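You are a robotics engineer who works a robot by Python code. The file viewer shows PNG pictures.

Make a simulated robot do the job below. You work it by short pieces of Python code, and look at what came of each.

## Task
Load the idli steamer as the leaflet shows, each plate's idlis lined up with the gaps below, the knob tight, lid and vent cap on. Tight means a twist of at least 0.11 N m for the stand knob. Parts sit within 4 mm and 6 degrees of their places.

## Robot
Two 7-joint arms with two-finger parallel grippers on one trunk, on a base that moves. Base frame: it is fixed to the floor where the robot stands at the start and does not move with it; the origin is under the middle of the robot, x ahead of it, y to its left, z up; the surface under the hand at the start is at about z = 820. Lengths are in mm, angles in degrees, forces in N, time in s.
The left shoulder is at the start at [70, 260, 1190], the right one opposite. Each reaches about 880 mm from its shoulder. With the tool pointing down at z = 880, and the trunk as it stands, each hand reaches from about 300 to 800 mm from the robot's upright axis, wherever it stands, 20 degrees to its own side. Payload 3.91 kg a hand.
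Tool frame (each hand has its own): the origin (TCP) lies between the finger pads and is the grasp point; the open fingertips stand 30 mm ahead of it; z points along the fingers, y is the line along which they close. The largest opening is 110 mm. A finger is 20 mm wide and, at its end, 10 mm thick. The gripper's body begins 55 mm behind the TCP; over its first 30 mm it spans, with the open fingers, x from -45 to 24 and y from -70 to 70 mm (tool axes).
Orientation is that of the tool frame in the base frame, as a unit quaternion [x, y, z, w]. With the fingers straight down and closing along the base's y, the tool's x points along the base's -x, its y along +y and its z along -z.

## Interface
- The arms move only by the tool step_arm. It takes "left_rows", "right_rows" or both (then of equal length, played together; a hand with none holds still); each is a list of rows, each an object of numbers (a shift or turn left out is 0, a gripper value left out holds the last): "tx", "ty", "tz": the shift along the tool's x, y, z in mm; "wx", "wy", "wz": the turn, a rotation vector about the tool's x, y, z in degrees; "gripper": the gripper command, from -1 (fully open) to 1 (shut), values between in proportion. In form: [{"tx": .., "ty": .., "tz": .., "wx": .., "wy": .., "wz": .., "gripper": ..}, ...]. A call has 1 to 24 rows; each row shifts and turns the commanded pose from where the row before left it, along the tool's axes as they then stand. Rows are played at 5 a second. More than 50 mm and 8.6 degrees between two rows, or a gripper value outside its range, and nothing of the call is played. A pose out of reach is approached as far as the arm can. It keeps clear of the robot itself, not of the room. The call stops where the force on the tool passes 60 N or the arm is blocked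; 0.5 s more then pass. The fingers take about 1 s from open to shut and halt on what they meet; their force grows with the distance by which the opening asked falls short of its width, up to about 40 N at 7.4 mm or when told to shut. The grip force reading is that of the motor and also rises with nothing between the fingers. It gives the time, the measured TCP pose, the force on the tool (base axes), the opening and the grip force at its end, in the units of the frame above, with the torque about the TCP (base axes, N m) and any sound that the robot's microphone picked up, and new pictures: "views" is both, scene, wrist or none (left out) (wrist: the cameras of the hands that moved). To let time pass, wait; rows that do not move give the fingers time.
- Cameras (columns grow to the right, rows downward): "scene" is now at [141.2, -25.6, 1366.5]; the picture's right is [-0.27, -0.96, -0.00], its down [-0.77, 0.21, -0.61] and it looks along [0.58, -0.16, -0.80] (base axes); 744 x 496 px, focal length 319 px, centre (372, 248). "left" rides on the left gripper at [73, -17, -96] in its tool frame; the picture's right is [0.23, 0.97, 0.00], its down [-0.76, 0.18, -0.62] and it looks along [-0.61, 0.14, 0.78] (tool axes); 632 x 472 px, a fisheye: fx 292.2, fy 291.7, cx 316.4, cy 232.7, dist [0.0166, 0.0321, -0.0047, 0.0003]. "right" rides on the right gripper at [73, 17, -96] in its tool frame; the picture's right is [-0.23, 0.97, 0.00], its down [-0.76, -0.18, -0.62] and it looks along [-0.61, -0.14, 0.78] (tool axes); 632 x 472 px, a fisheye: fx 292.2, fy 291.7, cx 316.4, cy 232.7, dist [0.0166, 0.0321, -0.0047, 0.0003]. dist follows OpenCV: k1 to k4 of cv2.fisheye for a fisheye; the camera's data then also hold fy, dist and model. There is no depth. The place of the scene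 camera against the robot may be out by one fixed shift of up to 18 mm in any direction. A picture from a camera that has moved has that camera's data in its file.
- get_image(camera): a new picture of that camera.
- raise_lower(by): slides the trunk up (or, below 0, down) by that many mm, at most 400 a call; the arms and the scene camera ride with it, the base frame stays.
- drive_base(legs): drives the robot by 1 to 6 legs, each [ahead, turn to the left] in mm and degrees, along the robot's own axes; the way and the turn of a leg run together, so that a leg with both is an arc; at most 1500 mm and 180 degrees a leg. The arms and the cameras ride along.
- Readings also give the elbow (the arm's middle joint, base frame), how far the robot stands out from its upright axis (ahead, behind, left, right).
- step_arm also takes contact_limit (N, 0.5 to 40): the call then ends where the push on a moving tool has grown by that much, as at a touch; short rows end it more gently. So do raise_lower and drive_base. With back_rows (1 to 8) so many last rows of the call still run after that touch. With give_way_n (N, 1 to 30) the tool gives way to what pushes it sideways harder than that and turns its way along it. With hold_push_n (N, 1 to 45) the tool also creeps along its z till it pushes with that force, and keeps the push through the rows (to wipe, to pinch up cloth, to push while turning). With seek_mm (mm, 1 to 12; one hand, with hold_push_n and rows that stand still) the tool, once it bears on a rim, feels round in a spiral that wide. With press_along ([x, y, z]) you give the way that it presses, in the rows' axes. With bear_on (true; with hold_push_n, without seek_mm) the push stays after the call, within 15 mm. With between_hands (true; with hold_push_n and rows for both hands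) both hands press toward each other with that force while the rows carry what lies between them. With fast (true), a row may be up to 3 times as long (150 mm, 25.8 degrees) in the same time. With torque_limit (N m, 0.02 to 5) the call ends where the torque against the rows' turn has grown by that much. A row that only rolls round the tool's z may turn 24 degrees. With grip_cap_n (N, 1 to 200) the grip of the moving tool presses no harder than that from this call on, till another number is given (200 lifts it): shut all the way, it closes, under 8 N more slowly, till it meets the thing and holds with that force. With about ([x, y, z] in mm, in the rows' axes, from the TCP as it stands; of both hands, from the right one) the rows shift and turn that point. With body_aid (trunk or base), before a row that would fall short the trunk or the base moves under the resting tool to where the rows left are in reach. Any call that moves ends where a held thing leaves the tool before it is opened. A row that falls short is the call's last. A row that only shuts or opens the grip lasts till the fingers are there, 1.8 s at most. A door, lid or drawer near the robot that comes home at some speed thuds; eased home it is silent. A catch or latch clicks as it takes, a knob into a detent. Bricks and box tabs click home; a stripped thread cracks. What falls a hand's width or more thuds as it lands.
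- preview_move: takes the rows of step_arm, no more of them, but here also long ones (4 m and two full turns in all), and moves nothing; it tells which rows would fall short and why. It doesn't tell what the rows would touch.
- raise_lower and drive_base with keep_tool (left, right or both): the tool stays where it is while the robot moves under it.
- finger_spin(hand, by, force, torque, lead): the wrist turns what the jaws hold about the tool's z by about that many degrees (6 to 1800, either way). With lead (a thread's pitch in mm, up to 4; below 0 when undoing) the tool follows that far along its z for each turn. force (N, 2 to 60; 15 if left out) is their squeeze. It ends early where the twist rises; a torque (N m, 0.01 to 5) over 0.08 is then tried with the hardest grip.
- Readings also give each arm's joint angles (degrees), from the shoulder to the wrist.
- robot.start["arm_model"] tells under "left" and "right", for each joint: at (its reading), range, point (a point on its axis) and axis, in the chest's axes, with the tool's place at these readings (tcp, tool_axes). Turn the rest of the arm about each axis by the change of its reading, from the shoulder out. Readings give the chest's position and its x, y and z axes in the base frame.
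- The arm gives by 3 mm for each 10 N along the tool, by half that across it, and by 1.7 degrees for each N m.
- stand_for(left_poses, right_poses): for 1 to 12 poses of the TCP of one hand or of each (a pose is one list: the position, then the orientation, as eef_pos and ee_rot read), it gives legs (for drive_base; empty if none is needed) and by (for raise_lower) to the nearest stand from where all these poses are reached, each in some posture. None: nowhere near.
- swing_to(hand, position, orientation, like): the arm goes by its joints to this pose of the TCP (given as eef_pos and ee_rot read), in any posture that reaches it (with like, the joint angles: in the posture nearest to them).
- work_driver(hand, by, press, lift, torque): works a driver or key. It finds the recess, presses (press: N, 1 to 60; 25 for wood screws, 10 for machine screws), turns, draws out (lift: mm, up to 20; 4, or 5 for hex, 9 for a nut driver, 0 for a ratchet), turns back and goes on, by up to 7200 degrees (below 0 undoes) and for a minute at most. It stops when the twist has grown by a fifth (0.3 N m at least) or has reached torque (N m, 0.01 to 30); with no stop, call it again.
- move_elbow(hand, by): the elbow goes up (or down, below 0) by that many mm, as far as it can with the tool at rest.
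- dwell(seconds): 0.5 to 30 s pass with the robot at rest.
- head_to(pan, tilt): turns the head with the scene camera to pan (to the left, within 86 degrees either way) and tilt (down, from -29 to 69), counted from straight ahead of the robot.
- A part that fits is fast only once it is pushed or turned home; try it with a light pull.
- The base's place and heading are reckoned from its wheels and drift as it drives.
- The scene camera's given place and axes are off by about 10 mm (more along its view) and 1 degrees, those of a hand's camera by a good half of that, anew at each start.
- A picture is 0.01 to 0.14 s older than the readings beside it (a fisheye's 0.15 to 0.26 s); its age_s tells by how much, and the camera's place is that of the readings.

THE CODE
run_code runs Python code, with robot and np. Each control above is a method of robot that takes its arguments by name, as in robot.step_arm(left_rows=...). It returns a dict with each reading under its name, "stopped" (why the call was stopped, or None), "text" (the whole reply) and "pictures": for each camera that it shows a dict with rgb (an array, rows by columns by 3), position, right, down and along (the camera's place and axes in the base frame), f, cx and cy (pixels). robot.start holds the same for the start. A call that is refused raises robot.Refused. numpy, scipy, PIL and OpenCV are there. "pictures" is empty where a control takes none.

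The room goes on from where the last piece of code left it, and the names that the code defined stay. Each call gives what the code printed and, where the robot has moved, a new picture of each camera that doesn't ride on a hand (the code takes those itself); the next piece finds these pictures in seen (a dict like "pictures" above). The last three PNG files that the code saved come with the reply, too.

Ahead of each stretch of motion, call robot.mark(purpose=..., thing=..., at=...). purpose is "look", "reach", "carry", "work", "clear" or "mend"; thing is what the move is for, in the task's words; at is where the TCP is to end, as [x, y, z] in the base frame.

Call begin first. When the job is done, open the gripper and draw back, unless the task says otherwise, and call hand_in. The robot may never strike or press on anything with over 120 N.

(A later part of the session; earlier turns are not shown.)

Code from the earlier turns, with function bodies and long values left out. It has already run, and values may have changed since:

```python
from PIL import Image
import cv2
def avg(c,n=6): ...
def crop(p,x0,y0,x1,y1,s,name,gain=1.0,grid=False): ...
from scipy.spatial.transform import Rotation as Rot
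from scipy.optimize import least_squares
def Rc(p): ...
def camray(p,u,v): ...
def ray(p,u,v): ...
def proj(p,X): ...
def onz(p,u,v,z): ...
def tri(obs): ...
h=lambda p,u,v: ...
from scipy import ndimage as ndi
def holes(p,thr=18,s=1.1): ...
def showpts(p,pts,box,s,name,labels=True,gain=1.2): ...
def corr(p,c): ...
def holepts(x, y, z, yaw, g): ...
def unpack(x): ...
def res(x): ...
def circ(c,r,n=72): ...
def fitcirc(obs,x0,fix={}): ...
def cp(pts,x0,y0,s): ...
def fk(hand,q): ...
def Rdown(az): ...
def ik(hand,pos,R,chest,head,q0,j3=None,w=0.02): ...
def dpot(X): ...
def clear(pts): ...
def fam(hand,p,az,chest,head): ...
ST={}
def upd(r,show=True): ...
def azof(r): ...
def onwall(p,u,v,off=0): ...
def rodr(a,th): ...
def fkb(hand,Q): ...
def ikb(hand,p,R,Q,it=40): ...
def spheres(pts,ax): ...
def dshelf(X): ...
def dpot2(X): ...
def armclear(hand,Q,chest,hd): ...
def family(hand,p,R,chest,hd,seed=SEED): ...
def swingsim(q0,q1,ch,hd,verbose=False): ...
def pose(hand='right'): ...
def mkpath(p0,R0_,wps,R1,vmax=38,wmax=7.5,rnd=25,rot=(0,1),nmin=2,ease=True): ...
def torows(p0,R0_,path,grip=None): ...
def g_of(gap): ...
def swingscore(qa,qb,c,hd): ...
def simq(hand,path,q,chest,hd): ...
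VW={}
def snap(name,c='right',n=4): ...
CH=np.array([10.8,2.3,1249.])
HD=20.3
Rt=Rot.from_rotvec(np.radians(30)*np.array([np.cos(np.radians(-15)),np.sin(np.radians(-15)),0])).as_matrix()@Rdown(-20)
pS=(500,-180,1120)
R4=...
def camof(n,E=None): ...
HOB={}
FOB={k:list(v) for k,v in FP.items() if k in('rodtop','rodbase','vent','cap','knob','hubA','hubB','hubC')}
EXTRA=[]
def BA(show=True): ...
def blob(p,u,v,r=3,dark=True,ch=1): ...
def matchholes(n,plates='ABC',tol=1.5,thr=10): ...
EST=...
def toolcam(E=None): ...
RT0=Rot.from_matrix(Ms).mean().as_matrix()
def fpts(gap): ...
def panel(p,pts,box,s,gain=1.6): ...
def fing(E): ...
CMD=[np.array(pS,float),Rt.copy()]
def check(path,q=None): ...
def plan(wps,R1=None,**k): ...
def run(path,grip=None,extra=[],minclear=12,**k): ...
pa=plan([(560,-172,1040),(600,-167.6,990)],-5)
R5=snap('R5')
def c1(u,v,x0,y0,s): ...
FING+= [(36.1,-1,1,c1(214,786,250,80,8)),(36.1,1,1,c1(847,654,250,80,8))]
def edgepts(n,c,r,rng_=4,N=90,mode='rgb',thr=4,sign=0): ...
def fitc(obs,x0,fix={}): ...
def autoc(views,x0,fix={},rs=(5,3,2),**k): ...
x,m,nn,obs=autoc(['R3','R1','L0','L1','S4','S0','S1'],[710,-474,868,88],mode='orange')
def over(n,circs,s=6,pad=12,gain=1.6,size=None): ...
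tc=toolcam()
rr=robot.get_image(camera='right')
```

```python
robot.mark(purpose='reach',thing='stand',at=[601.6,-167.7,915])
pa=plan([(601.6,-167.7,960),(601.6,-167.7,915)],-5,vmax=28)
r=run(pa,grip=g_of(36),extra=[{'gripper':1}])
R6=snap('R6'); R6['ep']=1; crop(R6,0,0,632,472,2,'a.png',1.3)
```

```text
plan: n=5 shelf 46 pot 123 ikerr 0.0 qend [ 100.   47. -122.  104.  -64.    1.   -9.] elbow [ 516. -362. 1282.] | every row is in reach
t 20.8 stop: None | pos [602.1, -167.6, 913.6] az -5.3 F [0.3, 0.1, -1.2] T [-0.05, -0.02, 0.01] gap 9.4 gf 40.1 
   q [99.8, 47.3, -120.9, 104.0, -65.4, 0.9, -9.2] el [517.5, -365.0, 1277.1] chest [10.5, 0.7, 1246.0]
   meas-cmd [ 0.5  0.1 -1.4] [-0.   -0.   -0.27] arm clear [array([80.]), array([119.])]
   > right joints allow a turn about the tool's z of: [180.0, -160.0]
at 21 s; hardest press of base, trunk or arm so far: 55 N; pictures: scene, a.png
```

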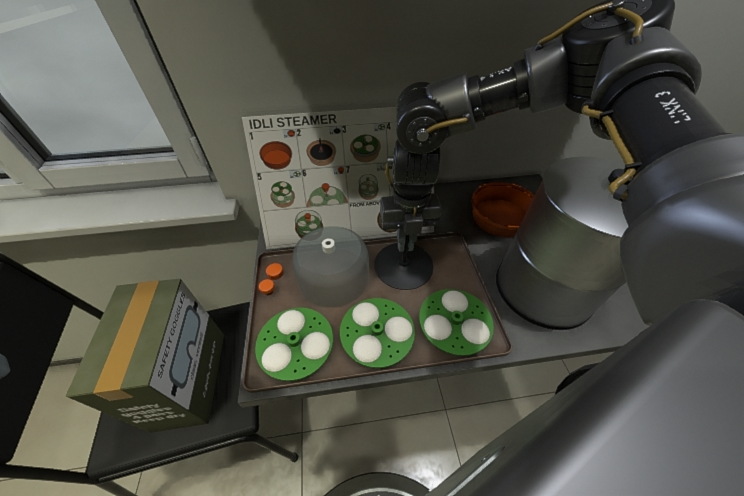

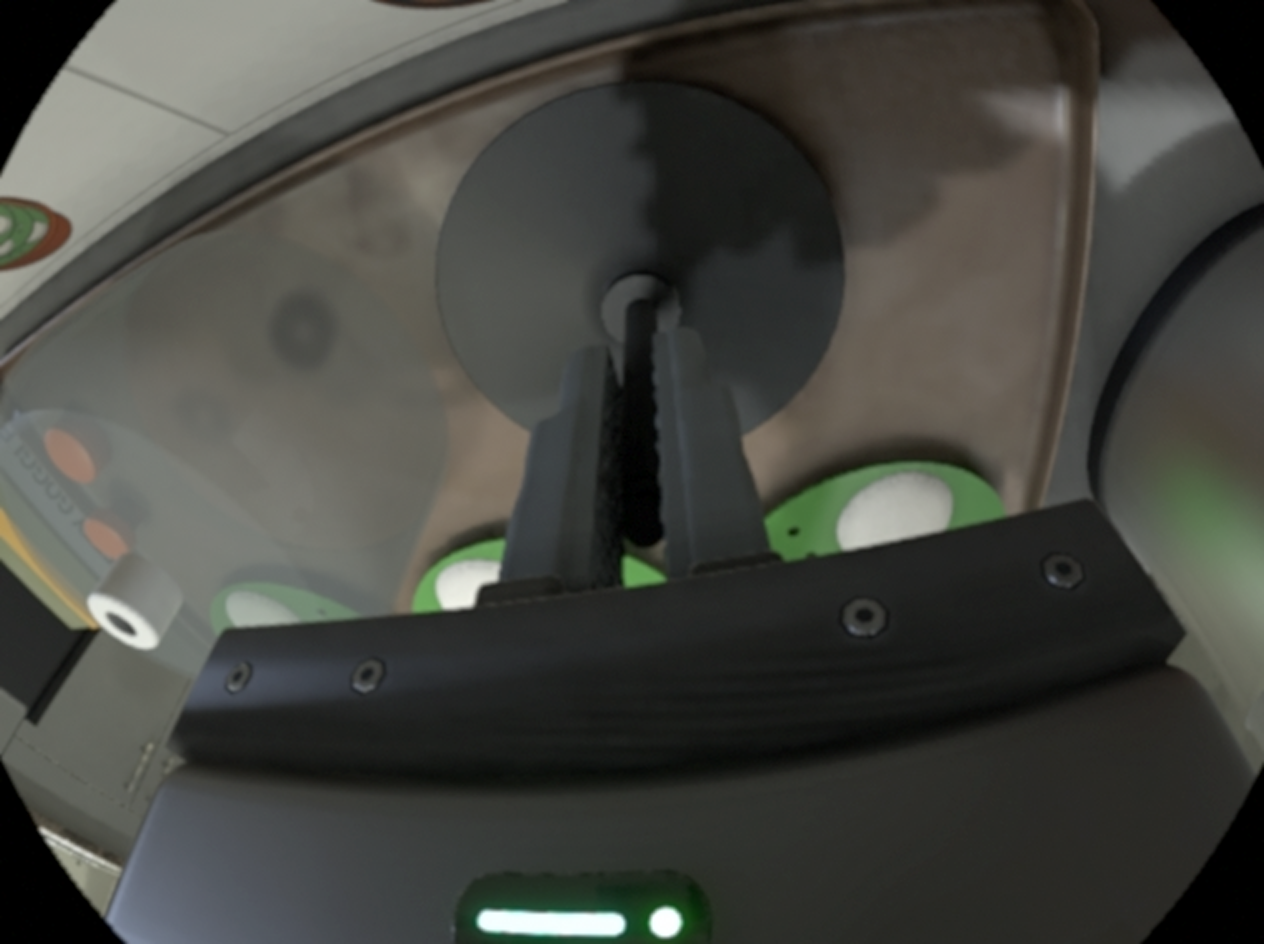

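```python
robot.mark(purpose='carry',thing='stand',at=[709,-468,988])
pa=plan([(601.6,-170,965),(612,-235,990),(645,-334,992),(709,-468,988)],-3.5,vmax=36)
r=run(pa)
R7=snap('R7'); R7['ep']=1; crop(R7,0,0,632,472,2,'a.png',1.4)
```

```text
plan: n=12 shelf 56 pot 68 ikerr 0.0 qend [ 109.   59. -135.   53.  -73.   25.  -72.] elbow [ 472. -437. 1299.] | every row is in reach
t 23.8 stop: None | pos [710.8, -469.9, 986.8] az -3.6 F [-0.3, -1.3, -1.1] T [-0.03, 0.04, -0.01] gap 9.3 gf 40.3 
   q [107.8, 59.1, -132.9, 52.1, -73.0, 23.8, -72.7] el [474.6, -437.4, 1295.5] chest [11.2, 1.3, 1251.6]
   meas-cmd [ 1.8 -1.9 -1.2] [-0.12 -0.11 -0.05] arm clear [array([80.]), array([93.])]
   > right joints allow a turn about the tool's z of: [250.0, -100.0]
at 24 s; hardest press of base, trunk or arm so far: 55 N; pictures: scene, a.png
```

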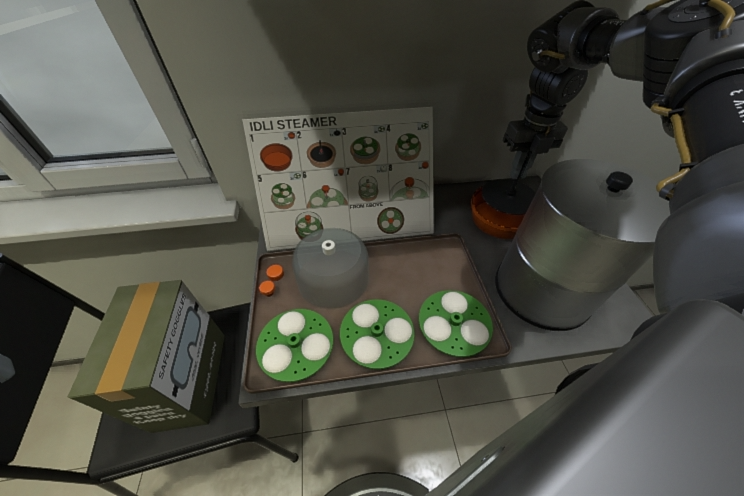

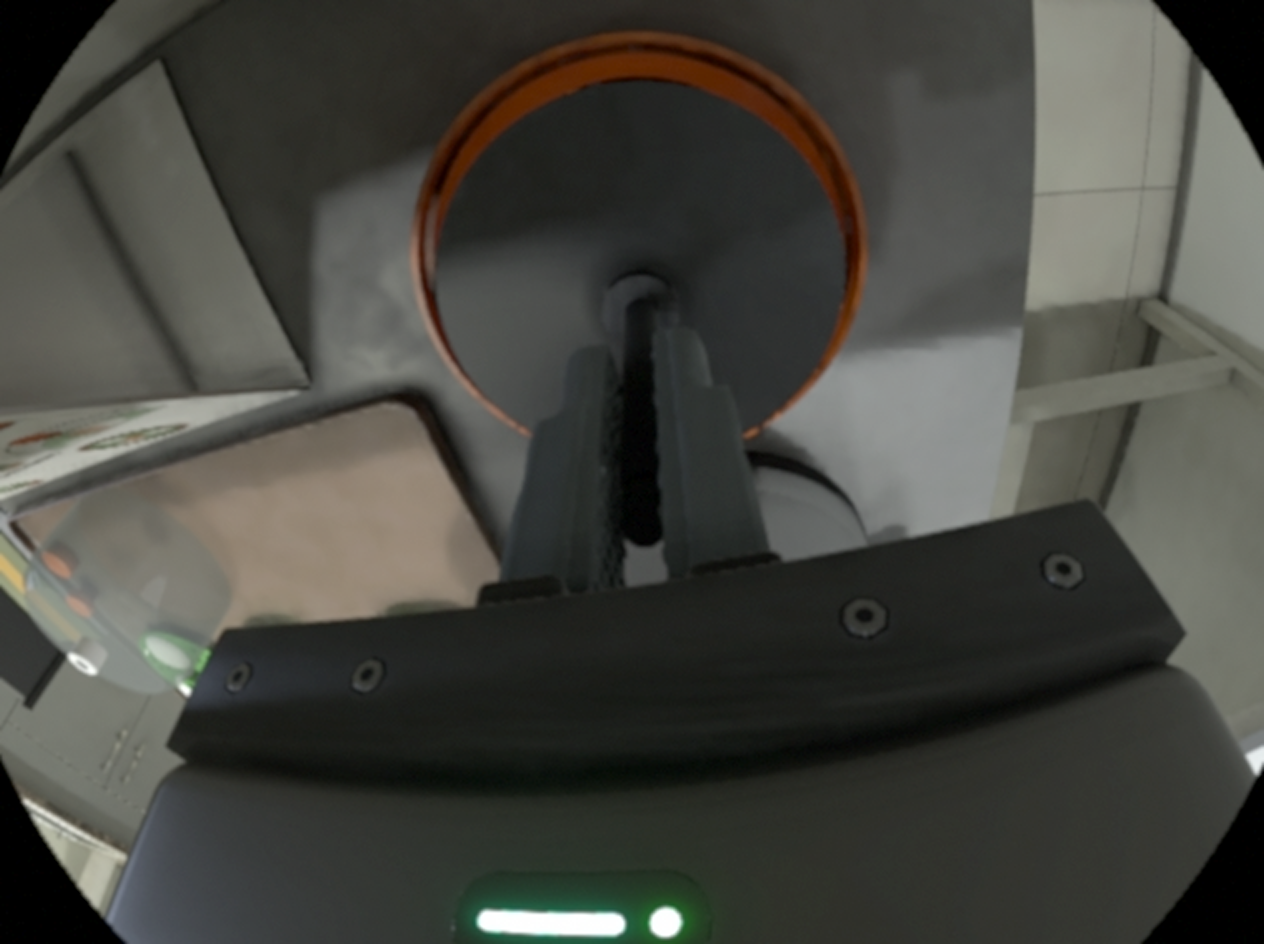

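```python
_camof=camof
def camof(n,E=None):
    if isinstance(n,str) and n.endswith('@t'): return toolcam(E)
    return _camof(n,E)
def tview(n): VW[n+'@t']=VW[n]; return n+'@t'
t6,t7=tview('R6'),tview('R7')
xs6=autoc([t6],[0,0,92,69.7],{3:69.7},rs=(6,3,2),thr=2)[:3]; print('stand on tray',xs6)
xs=autoc([t7],xs6[0],{3:69.7},rs=(2,2),thr=2)[:3]; print('stand held',xs)
xb=autoc([t7],[0,0,117,88],{3:88},rs=(6,3,2),mode='orange')[:3]; print('bowl',xb)
for R_ in (87,88,89): print(R_,autoc([t7],xb[0],{3:R_},rs=(3,2),mode='orange')[:3])
print(autoc([t7],xb[0],{},rs=(3,2),mode='orange')[:3])
Image.fromarray(over(t7,[xs[0],xb[0]],s=5)).save('a.png')
print(pose()[0]+pose()[1]@xb[0][:3], CMD[0]+CMD[1]@xb[0][:3])
```

```text
stand on tray (array([-3.24, -0.42, 88.32, 69.7 ]), 0.17, 71)
stand held (array([-3.41, -0.26, 88.74, 69.7 ]), 0.12, 55)
bowl (array([ -5.34,  -1.11, 114.66,  88.  ]), 0.11, 73)
87 (array([ -4.51,  -0.93, 112.28,  87.  ]), 0.11, 73)
88 (array([ -5.34,  -1.11, 114.66,  88.  ]), 0.11, 73)
89 (array([ -6.17,  -1.29, 117.03,  89.  ]), 0.11, 73)
Traceback (most recent call last):
  File "code35", line 11, in <module>
    print(autoc([t7],xb[0],{},rs=(3,2),mode='orange')[:3])
          ~~~~~^^^^^^^^^^^^^^^^^^^^^^^^^^^^^^^^^^^^^^
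  File "code31", line 35, in autoc
    obs=[(n,edgepts(n,x[:3],x[3],rg,**k)) for n in views]; x,m,nn=fitc(obs,x,fix)
                                                                  ~~~~^^^^^^^^^^^
  File "code31", line 31, in fitc
    s=least_squares(f,x0[free],loss='cauchy',f_scale=.6); return full(s.x),round(float(np.median(abs(s.fun))),2),len(s.fun)
  File "code31", line 30, in f
    x=full(y); return np.concatenate([np.linalg.norm((o+D*((x[2]-o[2])/D[:,2])[:,None])[:,:2]-x[:2],axis=1)-x[3] for o,D in pre])
                      ~~~~~~~~~~~~~~^^^^^^^^^^^^^^^^^^^^^^^^^^^^^^^^^^^^^^^^^^^^^^^^^^^^^^^^^^^^^^^^^^^^^^^^^^^^^^^^^^^^^^^^^^^^^
ValueError: need at least one array to concatenate
at 24 s; hardest press of base, trunk or arm so far: 55 N; pictures: none, as the robot has not moved
```

```python
t5=tview('R5')
print('R5 base',autoc([t5],[1,0,167,69.7],{3:69.7},rs=(5,3,2),thr=2)[:3])
for t,zz in((t5,153),(t6,77),(t7,77)):
    for rr_ in (12.5,): print(t,'collar',autoc([t],[0,0,zz,rr_],{2:zz},rs=(4,2,2),thr=3)[:3])
Image.fromarray(over(t7,[xs[0],xb[0]],s=5)).save('a.png')
Image.fromarray(np.hstack([over(t6,[[0,0,77,12.5]],size=600,gain=2.2),over(t5,[[1.5,0.5,153,12.5]],size=600,gain=2)])).save('b.png')
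Image.fromarray(over(t6,[xs6[0]],s=5,gain=2)).save('c.png')
```

```text
R5 base (array([  1.4 ,   1.25, 167.95,  69.7 ]), 0.11, 84)
R5@t collar (array([  1.51,   1.15, 153.  ,  12.11]), 0.1, 74)
R6@t collar (array([-3.46, -0.05, 77.  , 12.45]), 0.12, 33)
R7@t collar (array([-0.95, -0.1 , 77.  , 11.43]), 0.13, 22)
at 24 s; hardest press of base, trunk or arm so far: 55 N; pictures: a.png, b.png, c.png
```

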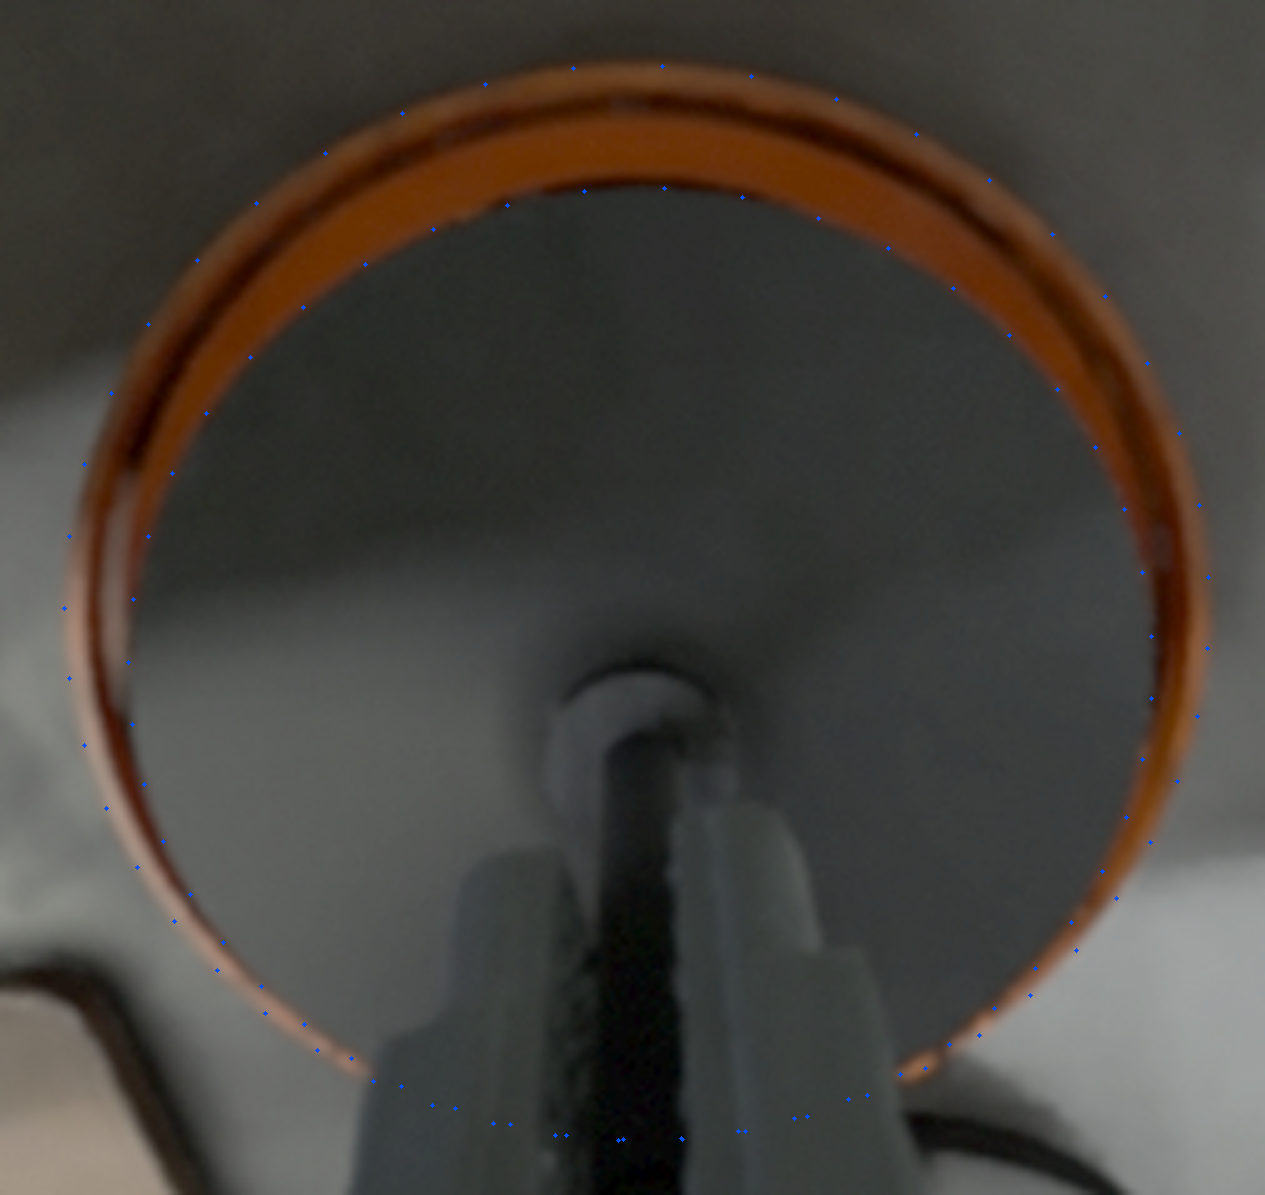

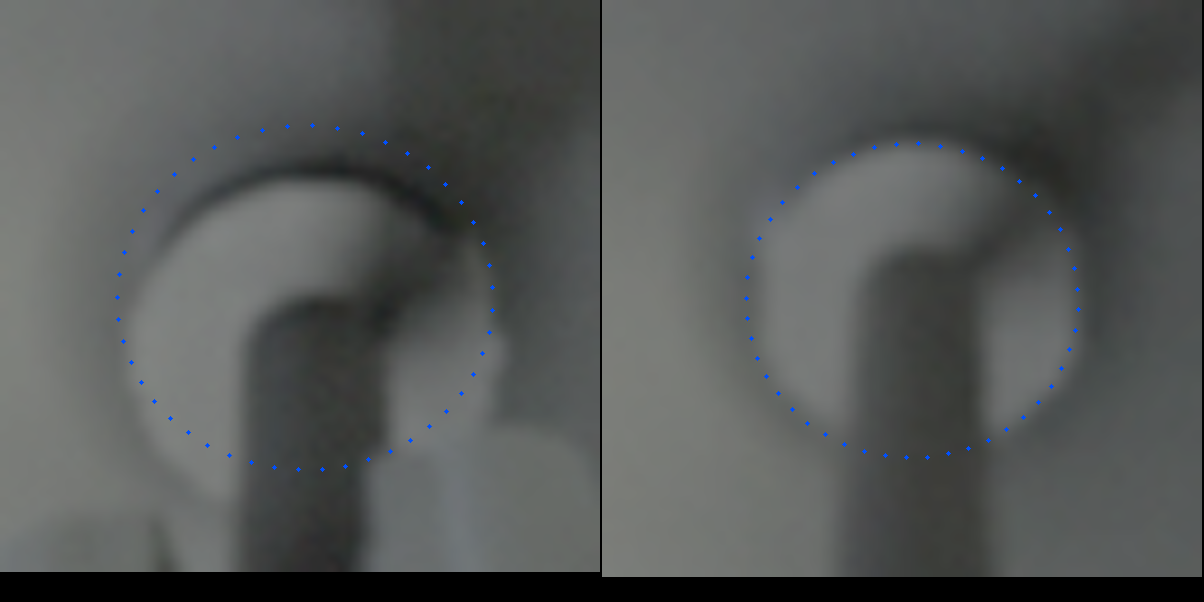

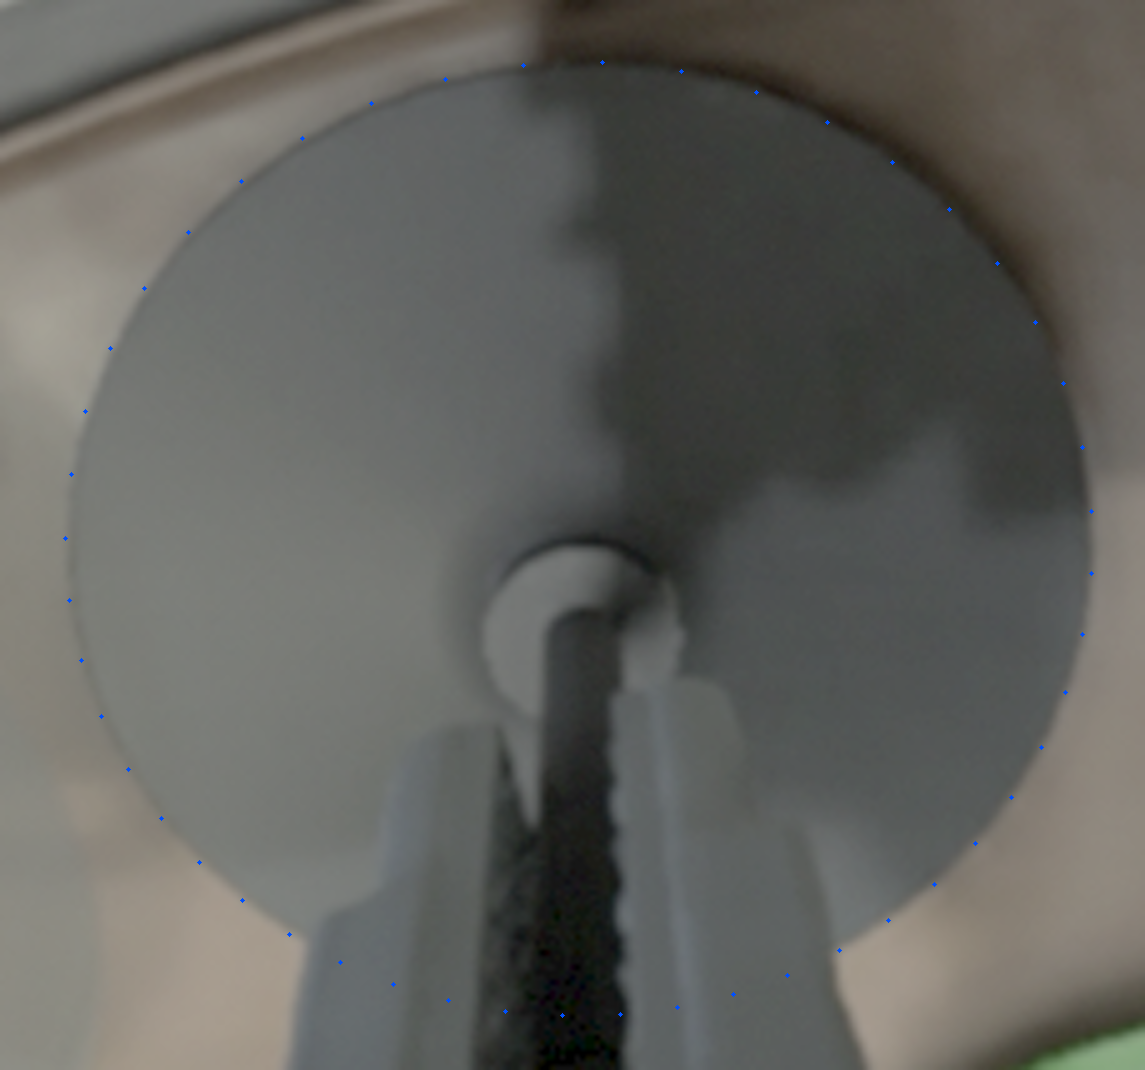

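```python
def snap(name,c='right',n=3):
    p=avg(c,n); p['cam']=c; p['ep']=1
    if c!='scene': p['tcp'],p['Rt']=pose(c); p['cmd']=(CMD[0].copy(),CMD[1].copy())
    VW[name]=p; VW[name+'@t']=p; return p
snap('R7b'); print(VW['R7b']['age_s'],VW['R7b']['position'],R7['position'],autoc(['R7b@t'],xb[0],{3:88},rs=(3,2),mode='orange')[:3])
r=upd(robot.dwell(seconds=0.5))
snap('R7c'); print(VW['R7c']['position'],autoc(['R7c@t'],xb[0],{3:88},rs=(3,2),mode='orange')[:3],autoc(['R7c@t'],xs[0],{3:69.7},rs=(2,2),thr=2)[:3])
```

```text
0.227 [ 782.2 -491.1 1082.8] [ 782.2 -491.1 1082.8] (array([ -5.32,  -1.12, 114.68,  88.  ]), 0.11, 73)
t 24.3 stop: None | pos [710.8, -469.7, 986.9] az -3.7 F [-0.3, 0.0, -1.0] T [0.0, 0.03, 0.03] gap 9.3 gf 39.8 
   q [107.8, 59.2, -132.9, 52.1, -73.0, 23.8, -72.6] el [474.6, -437.4, 1295.5] chest [11.3, 1.3, 1251.6]
[ 782.3 -490.9 1082.8] (array([ -5.58,  -0.97, 114.84,  88.  ]), 0.16, 74) (array([-3.35, -0.24, 88.73, 69.7 ]), 0.16, 56)
at 24 s; hardest press of base, trunk or arm so far: 55 N; pictures: scene
```

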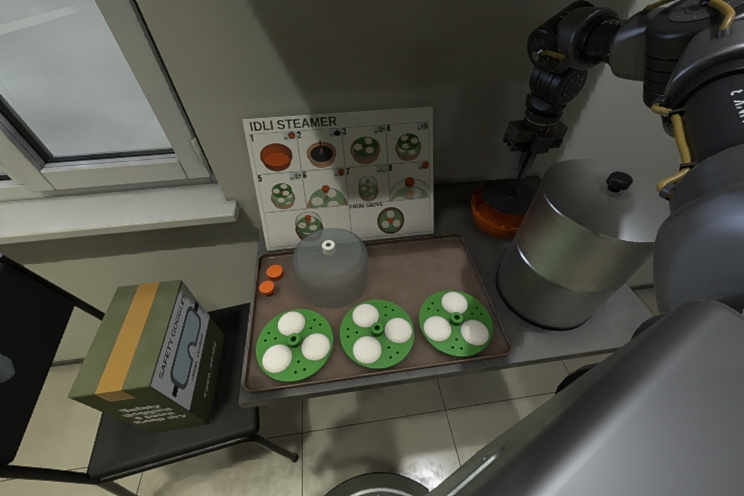

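```python
for n,t,zt in(('R5',t5,990),('R6',t6,914.3)):
    v=EST['fp']['vent']; p=VW[n]
    Xt=p['Rt'].T@(v-p['tcp'])
    x=autoc([t],[Xt[0],Xt[1],zt-v[2],13.2],{2:zt-v[2]},rs=(6,3,2),mode='lum',sign=-1)[:3]; print(n,'vent pred',Xt,'seen',x)
    H=holepts(*EST['pl']['C'][:2],EST['z'],EST['pl']['C'][2],EST['g']); Ht=(H-p['tcp'])@p['Rt']; uv=proj(tc,Ht)
    for i in range(9):
        if 0<uv[i,1]<280 and 380<uv[i,0]<500:
            b=blob(p,*uv[i],4); print('  hole',i,uv[i],np.round(b,1),Ht[i],onz(tc,*b,Ht[i,2]) if np.isfinite(b[0]) else '')
crop(R6,20,250,130,340,8,'a.png',1.2); crop(R6,360,210,520,300,6,'b.png',1.4)
print(c1(0,0,0,0,1),proj(tc,VW['R6']['Rt'].T@(EST['fp']['vent']-VW['R6']['tcp'])))
```

```text
R5 vent pred [  -8.79 -166.38   57.78] seen (array([  -8.29, -161.26,   57.75,   12.45]), 0.16, 90)
  hole 0 [445.85 222.74] [448.6 222.6] [-144.32  115.19  157.2 ] [-144.82  118.63  157.2 ]
  hole 1 [461.01 221.82] [463.6 221.8] [-147.11  134.35  157.17] [-147.73  137.71  157.17]
  hole 2 [458.25 211.53] [461.  211.4] [-131.5   129.7   157.15] [-132.07  133.12  157.15]
  hole 3 [387.61 221.77] [395.2 219.2] [-128.19   47.5   157.3 ] [-126.56   56.11  157.3 ]
  hole 6 [406.95 261.48] [411.2 270.7] [-194.87   67.38  157.4 ] [-213.13   72.76  157.4 ]
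  hole 7 [397.99 271.47] [401.9 275.3] [-210.07   55.38  157.45] [-218.64   60.31  157.45]
  hole 8 [410.08 271.26] [410.9 273.2] [-213.85   71.23  157.43] [-217.83   72.27  157.43]
R6 vent pred [ -11.66 -165.77  -18.65] seen (array([ -16.72, -171.4 ,  -17.95,   13.91]), 0.37, 89)
  hole 0 [472.   271.29] [470.5 268.4] [-145.7   116.42   81.02] [-141.03  114.16   81.02]
  hole 1 [489.22 269.27] [489.3 269.7] [-148.38  135.6    81.02] [-149.01  135.85   81.02]
  hole 2 [487.57 258.88] [491.5 264.5] [-132.79  130.85   81.02] [-142.09  136.84   81.02]
  hole 3 [404.18 273.59] [405.5 281.8] [-129.98   48.64   81.02] [-141.57   49.65   81.02]
  hole 4 [395.45 261.02] [396.4 265.4] [-112.03   41.36   81.02] [-117.61   41.92   81.02]
  hole 5 [383.69 272.66] [382.4 278.7] [-123.93   30.24   81.02] [-131.61   28.56   81.02]
(0.0, 0.0) [[ 59.31 306.7 ]]
at 24 s; hardest press of base, trunk or arm so far: 55 N; pictures: a.png, b.png
```

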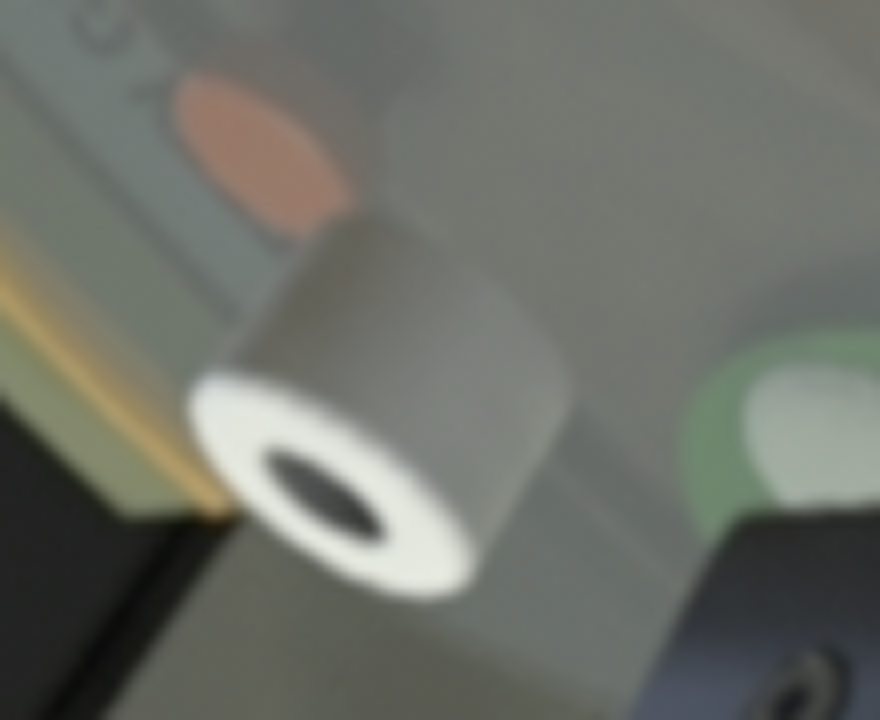

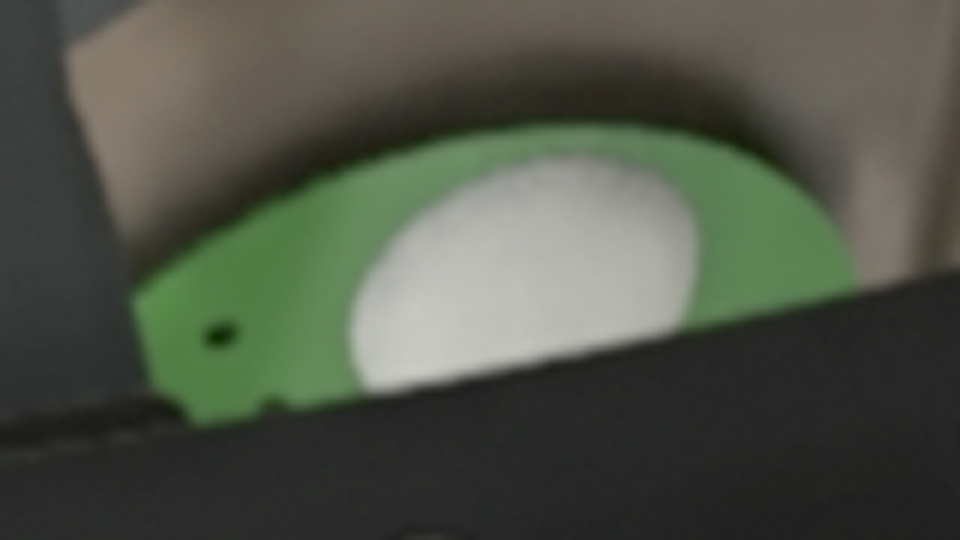

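```python
tgt=CMD[0]+CMD[1]@np.array([-1.9,-0.7,0]); print(tgt)
robot.mark(purpose='carry',thing='stand',at=[tgt[0],tgt[1],914])
r=run(plan([(tgt[0],tgt[1],970),(tgt[0],tgt[1],924)],vmax=24,rnd=8))
if not r['stopped']:
    r=run(plan([(tgt[0],tgt[1],906)],vmax=3,ease=False),contact_limit=4)
    robot.dwell(seconds=0.5); snap('R8'); crop(VW['R8'],0,0,632,472,2,'a.png',1.4)
    print(autoc(['R8@t'],[-3,0,42,88],{3:88},rs=(8,3,2),mode='orange')[:3],autoc(['R8@t'],xs[0],{3:69.7},rs=(2,2),thr=2)[:3])
```

```text
[ 707.15 -467.19  988.  ]
plan: n=5 shelf 84 pot 76 ikerr 0.0 qend [  99.   59. -131.   52.  -65.   24.  -69.] elbow [ 477. -435. 1262.] | every row is in reach
t 25.7 stop: None | pos [707.3, -467.9, 922.4] az -3.7 F [-0.4, -0.8, -1.0] T [0.03, -0.04, 0.02] gap 9.3 gf 40.4 
   q [94.9, 60.0, -122.5, 50.0, -68.9, 19.7, -72.8] el [476.8, -437.6, 1251.9] chest [10.1, 1.1, 1251.9]
   meas-cmd [ 0.15 -0.71 -1.6 ] [-0.   -0.11 -0.17] arm clear [array([119.]), array([67.])]
   > right joints allow a turn about the tool's z of: [260.0, -110.0]
plan: n=7 shelf 118 pot 59 ikerr 0.0 qend [  93.   59. -122.   49.  -67.   20.  -73.] elbow [ 479. -433. 1242.] | every row is in reach
t 27.3 stop: stopped in row 5 (right hand): the force on the tool changed by as much as was asked; the commanded pose now lies on the row's line, as far along as the tool got | pos [707.8, -468.9, 915.6] az -3.7 F [0.4, -0.4, -1.1] T [0.02, -0.03, -0.02] gap 9.3 gf 40.0 
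   q [93.7, 59.8, -122.3, 49.7, -67.9, 19.8, -72.6] el [475.8, -436.3, 1248.4] chest [10.9, 2.0, 1251.9]
   meas-cmd [0. 0. 0.] [0. 0. 0.] arm clear [array([123.]), array([62.])]
   > right joints allow a turn about the tool's z of: [260.0, -110.0]
   > stopped in row 5 (right hand): the force on the tool changed by as much as was asked; the commanded pose now lies on the row's line, as far along as the tool got
(array([-1.83,  0.26, 42.55, 88.  ]), 0.17, 69) (array([-3.41, -0.66, 88.47, 69.7 ]), 0.19, 54)
at 28 s; hardest press of base, trunk or arm so far: 55 N; pictures: scene, a.png
```

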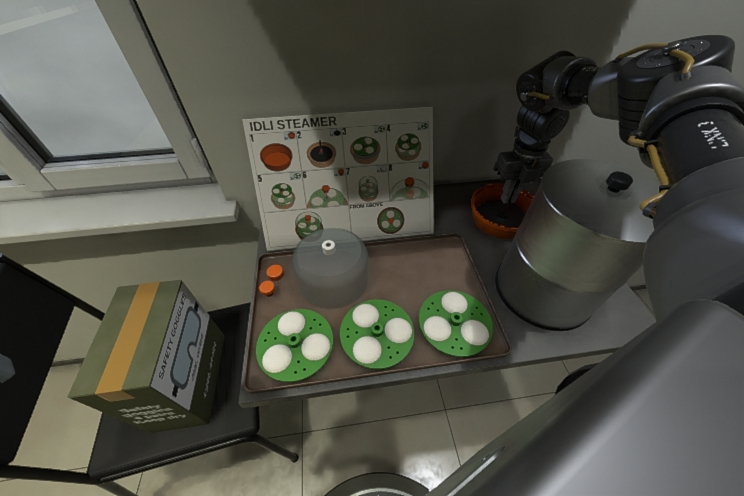

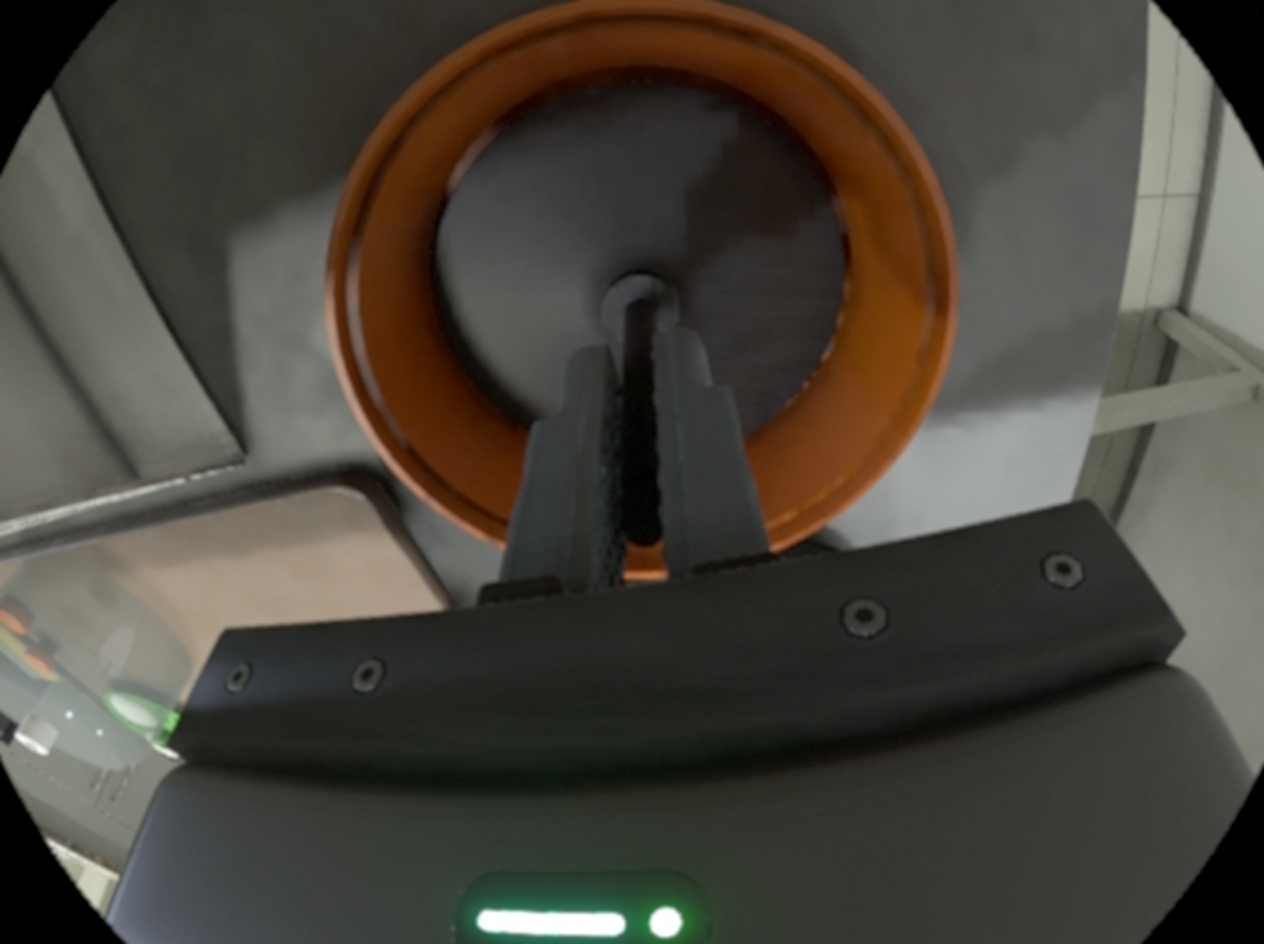

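```python
CMD[:]=[np.array([707.5,-468.2,915.6]),Rdown(-3.5)]
tgt=CMD[0]+CMD[1]@np.array([1.5,0.9,1.0])
robot.mark(purpose='carry',thing='stand',at=list(tgt))
r=run([(tgt,CMD[1])],extra=[{},{'gripper':g_of(34)},{}])
snap('R9'); crop(VW['R9'],130,0,510,330,3,'a.png',1.8)
b9=autoc(['R9@t'],[-3,0,42,87.5],{3:87.5},rs=(8,3,2),mode='orange')[:3]; s9=autoc(['R9@t'],xs[0],{3:69.4},rs=(3,2,2),thr=2)[:3]
print(b9,s9,autoc(['R9@t'],[-3,0,73,12],{3:12},rs=(3,2,2),thr=2)[:3])
```

```text
plan: n=1 shelf 122 pot 64 ikerr 0.0 qend [  94.   59. -123.   48.  -68.   21.  -74.] elbow [ 479. -432. 1246.] | every row is in reach
t 29.1 stop: None | pos [708.6, -469.8, 913.0] az -3.7 F [0.4, 0.1, 0.8] T [-0.03, -0.01, 0.0] gap 34.0 gf 0.0 
   q [93.3, 59.2, -122.6, 48.4, -67.8, 20.6, -73.0] el [478.5, -436.0, 1248.1] chest [10.8, 2.4, 1251.9]
   meas-cmd [-0.34 -0.61 -1.6 ] [ 0.    0.   -0.17] arm clear [array([123.]), array([62.])]
   > right joints allow a turn about the tool's z of: [260.0, -110.0]
(array([-3.  , -0.3 , 41.04, 87.5 ]), 0.15, 72) (array([-3.31, -0.8 , 87.21, 69.4 ]), 0.25, 44) (array([-2.82, -0.18, 72.77, 12.  ]), 0.14, 74)
at 29 s; hardest press of base, trunk or arm so far: 55 N; pictures: scene, a.png
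```

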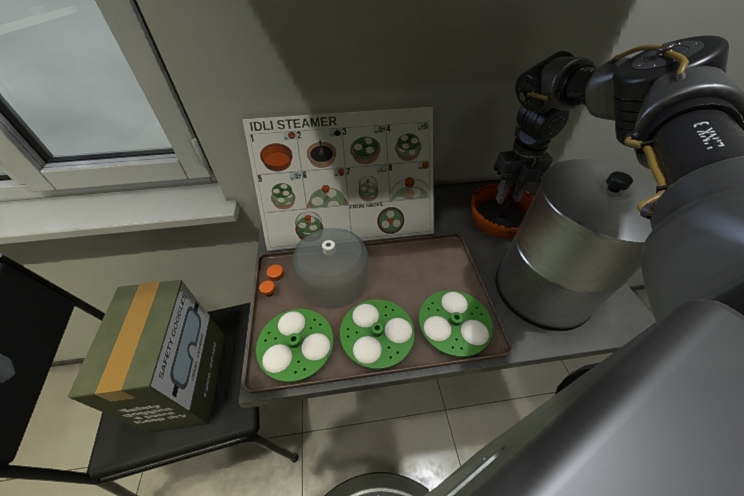

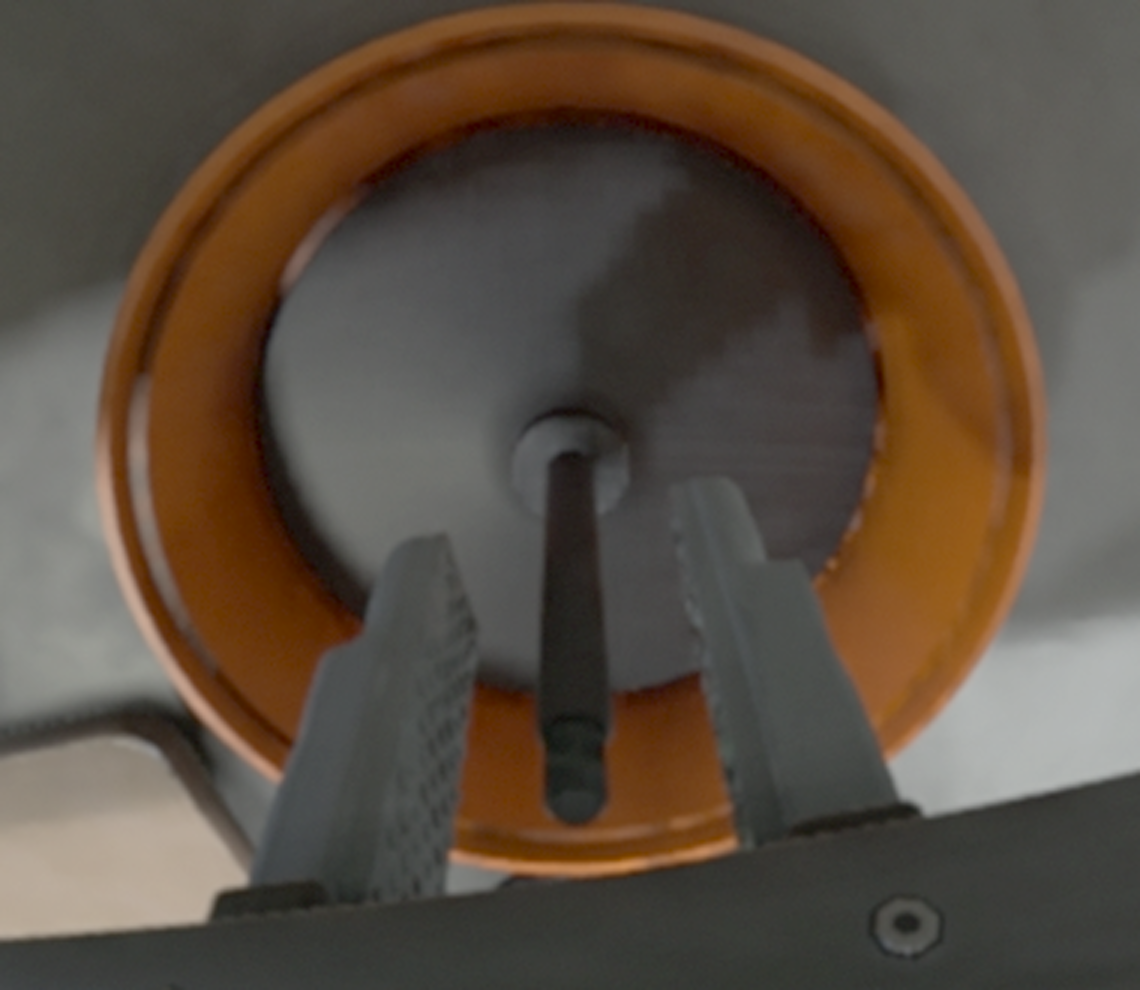

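```python
LOOSE={'R4','R5','R2','L2'}
import inspect
def BA(show=True):
    vs=list(HOB); fk_=list(FOB)
    vs+=[v for k in fk_ for v,_ in FOB[k] if v not in vs]; vs=list(dict.fromkeys(vs))
    def un(x):
        E=dict(mount={'right':x[0:6],'left':x[6:12],'scene':x[12:18]},drift=x[18:21],g=x[21:24],z=x[24],pl={k:x[25+3*i:28+3*i] for i,k in enumerate('ABC')})
        E['view']={v:x[34+6*i:40+6*i] for i,v in enumerate(vs)}; o=34+6*len(vs); E['fp']={k:x[o+3*i:o+3+3*i] for i,k in enumerate(fk_)}; return E
    x0=np.concatenate([EST['mount']['right'],EST['mount']['left'],EST['mount']['scene'],EST['drift'],EST['g'],[EST['z']]]+[EST['pl'][k] for k in 'ABC']+[EST['view'].get(v,np.zeros(6)) for v in vs]+[EST['fp'][k] for k in fk_])
    def f(x):
        E=un(x); C={v:camof(v,E) for v in vs}; H={k:holepts(*E['pl'][k][:2],E['z'],E['pl'][k][2],E['g']) for k in 'ABC'}; r=[]
        for v in HOB:
            if HOB[v]: r.append(((proj(C[v],[H[k][i] for k,i,_ in HOB[v]])-[u for _,_,u in HOB[v]])/.2).ravel())
        for k in fk_:
            for v,uv in FOB[k]: r.append((proj(C[v],E['fp'][k])[0]-uv)/.5)
        for v in vs: r.append(E['view'][v]/(np.array([5,5,5,.5,.5,.5]) if VW[v]['cam']=='scene' or v in LOOSE else np.array([.8,.8,.8,.15,.15,.15])))
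        r+=[x[0:6]/[3.5,3.5,3.5,.45,.45,.45],x[6:12]/[3.5,3.5,3.5,.45,.45,.45],x[12:18]/[12,12,12,.8,.8,.8],x[18:21]/[3,3,.5]]
        for fn in EXTRA: r.append(fn(E))
        return np.concatenate(r)
    s=least_squares(f,x0,loss='soft_l1',max_nfev=25); E=un(s.x); EST['fp'].update(E.pop('fp')); EST.update(E)
    sd=un(np.sqrt(np.abs(np.diag(np.linalg.pinv(s.jac.T@s.jac)))))
    if show:
        print('cost',round(s.cost,1),len(s.fun),'mountR',E['mount']['right'],'+-',sd['mount']['right'],'g',E['g'],'z',round(E['z'],2),'+-',round(sd['z'],2))
        for k in 'ABC': print(k,E['pl'][k],sd['pl'][k])
        for k in fk_: print(k,EST['fp'][k],sd['fp'][k])
        for v in vs[-5:]:
            if VW[v]['cam']=='right': print(v,E['view'][v])
HOB['R6']=[('C',4,np.array([396.4,265.4]))]
FOB['vent']+=[('R6',c1(326,496,20,250,8)),('R5',tuple(proj(tc,[-8.29,-161.26,57.75])[0]))]
BA(); tc=toolcam()
o,d=ray(tc,*c1(575,800,130,0,3)); print('rod top tool',o+d*(-3-o[0])/d[0]); o,d=ray(tc,*c1(575,718,130,0,3)); print('shoulder',o+d*(2-o[0])/d[0])
vs=['R3','R4','L0','L1','S0','S4','R0','L2']
for k in 'BC':
    x,y,yaw=EST['pl'][k]
    print(k,'rim',autoc(vs,[x,y,EST['z'],74],rs=(3,2))[:3],'hub',autoc(vs,[x,y,EST['z']+15,12],{2:EST['z']+15},rs=(1.5,1.5))[:3])
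    for j in range(3):
        a=np.radians(yaw+60+120*j); c=autoc(vs,[x+44*np.cos(a),y+44*np.sin(a),EST['z'],26],rs=(3,2))
        print('  idli',c[:3],np.hypot(c[0][0]-x,c[0][1]-y))
crop(R5,120,200,360,315,6,'a.png',1.2); crop(R4,250,100,350,200,10,'b.png',1.1)
```

```text
cost 76.5 732 mountR [-0.99  3.35  4.74  0.24 -0.16 -0.13] +- [0.33 0.43 0.86 0.12 0.13 0.12] g [39.97 58.02  8.03] z 835.15 +- 1.39
A [456.83  88.46 -53.46] [1.09 1.2  0.18]
B [447.22 -71.3  -38.45] [0.88 0.89 0.18]
C [ 437.66 -231.1   -78.41] [0.92 0.77 0.18]
rodtop [ 600.75 -167.36  936.  ] [0.88 0.91 1.31]
rodbase [ 600.82 -167.35  839.23] [0.9  0.92 1.65]
vent [604.73  -3.22 934.08] [0.92 1.16 1.21]
cap [636.91 124.64 838.68] [1.63 1.63 2.28]
knob [591.96 141.7  842.23] [1.85 1.71 3.  ]
hubA [456.9   88.49 850.04] [1.21 1.35 1.79]
hubB [447.17 -71.1  849.94] [1.   1.01 1.69]
hubC [ 437.4  -231.34  850.37] [1.14 1.01 1.93]
pad [ 9.35  1.   29.97] [0.14 0.22 0.4 ]
R1 [ 0.28 -0.07 -0.21  0.    0.02 -0.04]
R5 [ 2.13  3.04 -1.06 -0.15 -0.7  -0.03]
R6 [ 0.11  0.04  0.07 -0.01  0.02  0.01]
rod top tool [ -3.    -0.23 -21.77]
shoulder [  2.     0.96 -12.94]
B rim (array([447.07, -71.33, 835.22,  73.24]), 0.17, 537) hub (array([446.94, -71.45, 850.15,  11.83]), 0.44, 465)
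  idli (array([486.23, -55.56, 836.41,  26.49]), 0.27, 658) 42.065540634130386
  idli (array([414.05, -45.05, 836.4 ,  26.61]), 0.24, 562) 42.301602886896355
  idli (array([ 440.85, -112.83,  836.25,   26.6 ]), 0.34, 593) 42.01061853853251
C rim (array([ 437.49, -231.08,  835.2 ,   73.27]), 0.16, 491) hub (array([ 437.58, -230.88,  850.15,   11.93]), 0.35, 427)
  idli (array([ 477.37, -244.18,  836.38,   26.6 ]), 0.19, 695) 41.80927485180493
  idli (array([ 428.97, -189.67,  836.39,   26.6 ]), 0.24, 586) 42.327959745876946
  idli (array([ 406.05, -258.8 ,  836.25,   26.54]), 0.26, 451) 42.03397112522324
at 29 s; hardest press of base, trunk or arm so far: 55 N; pictures: a.png, b.png
```

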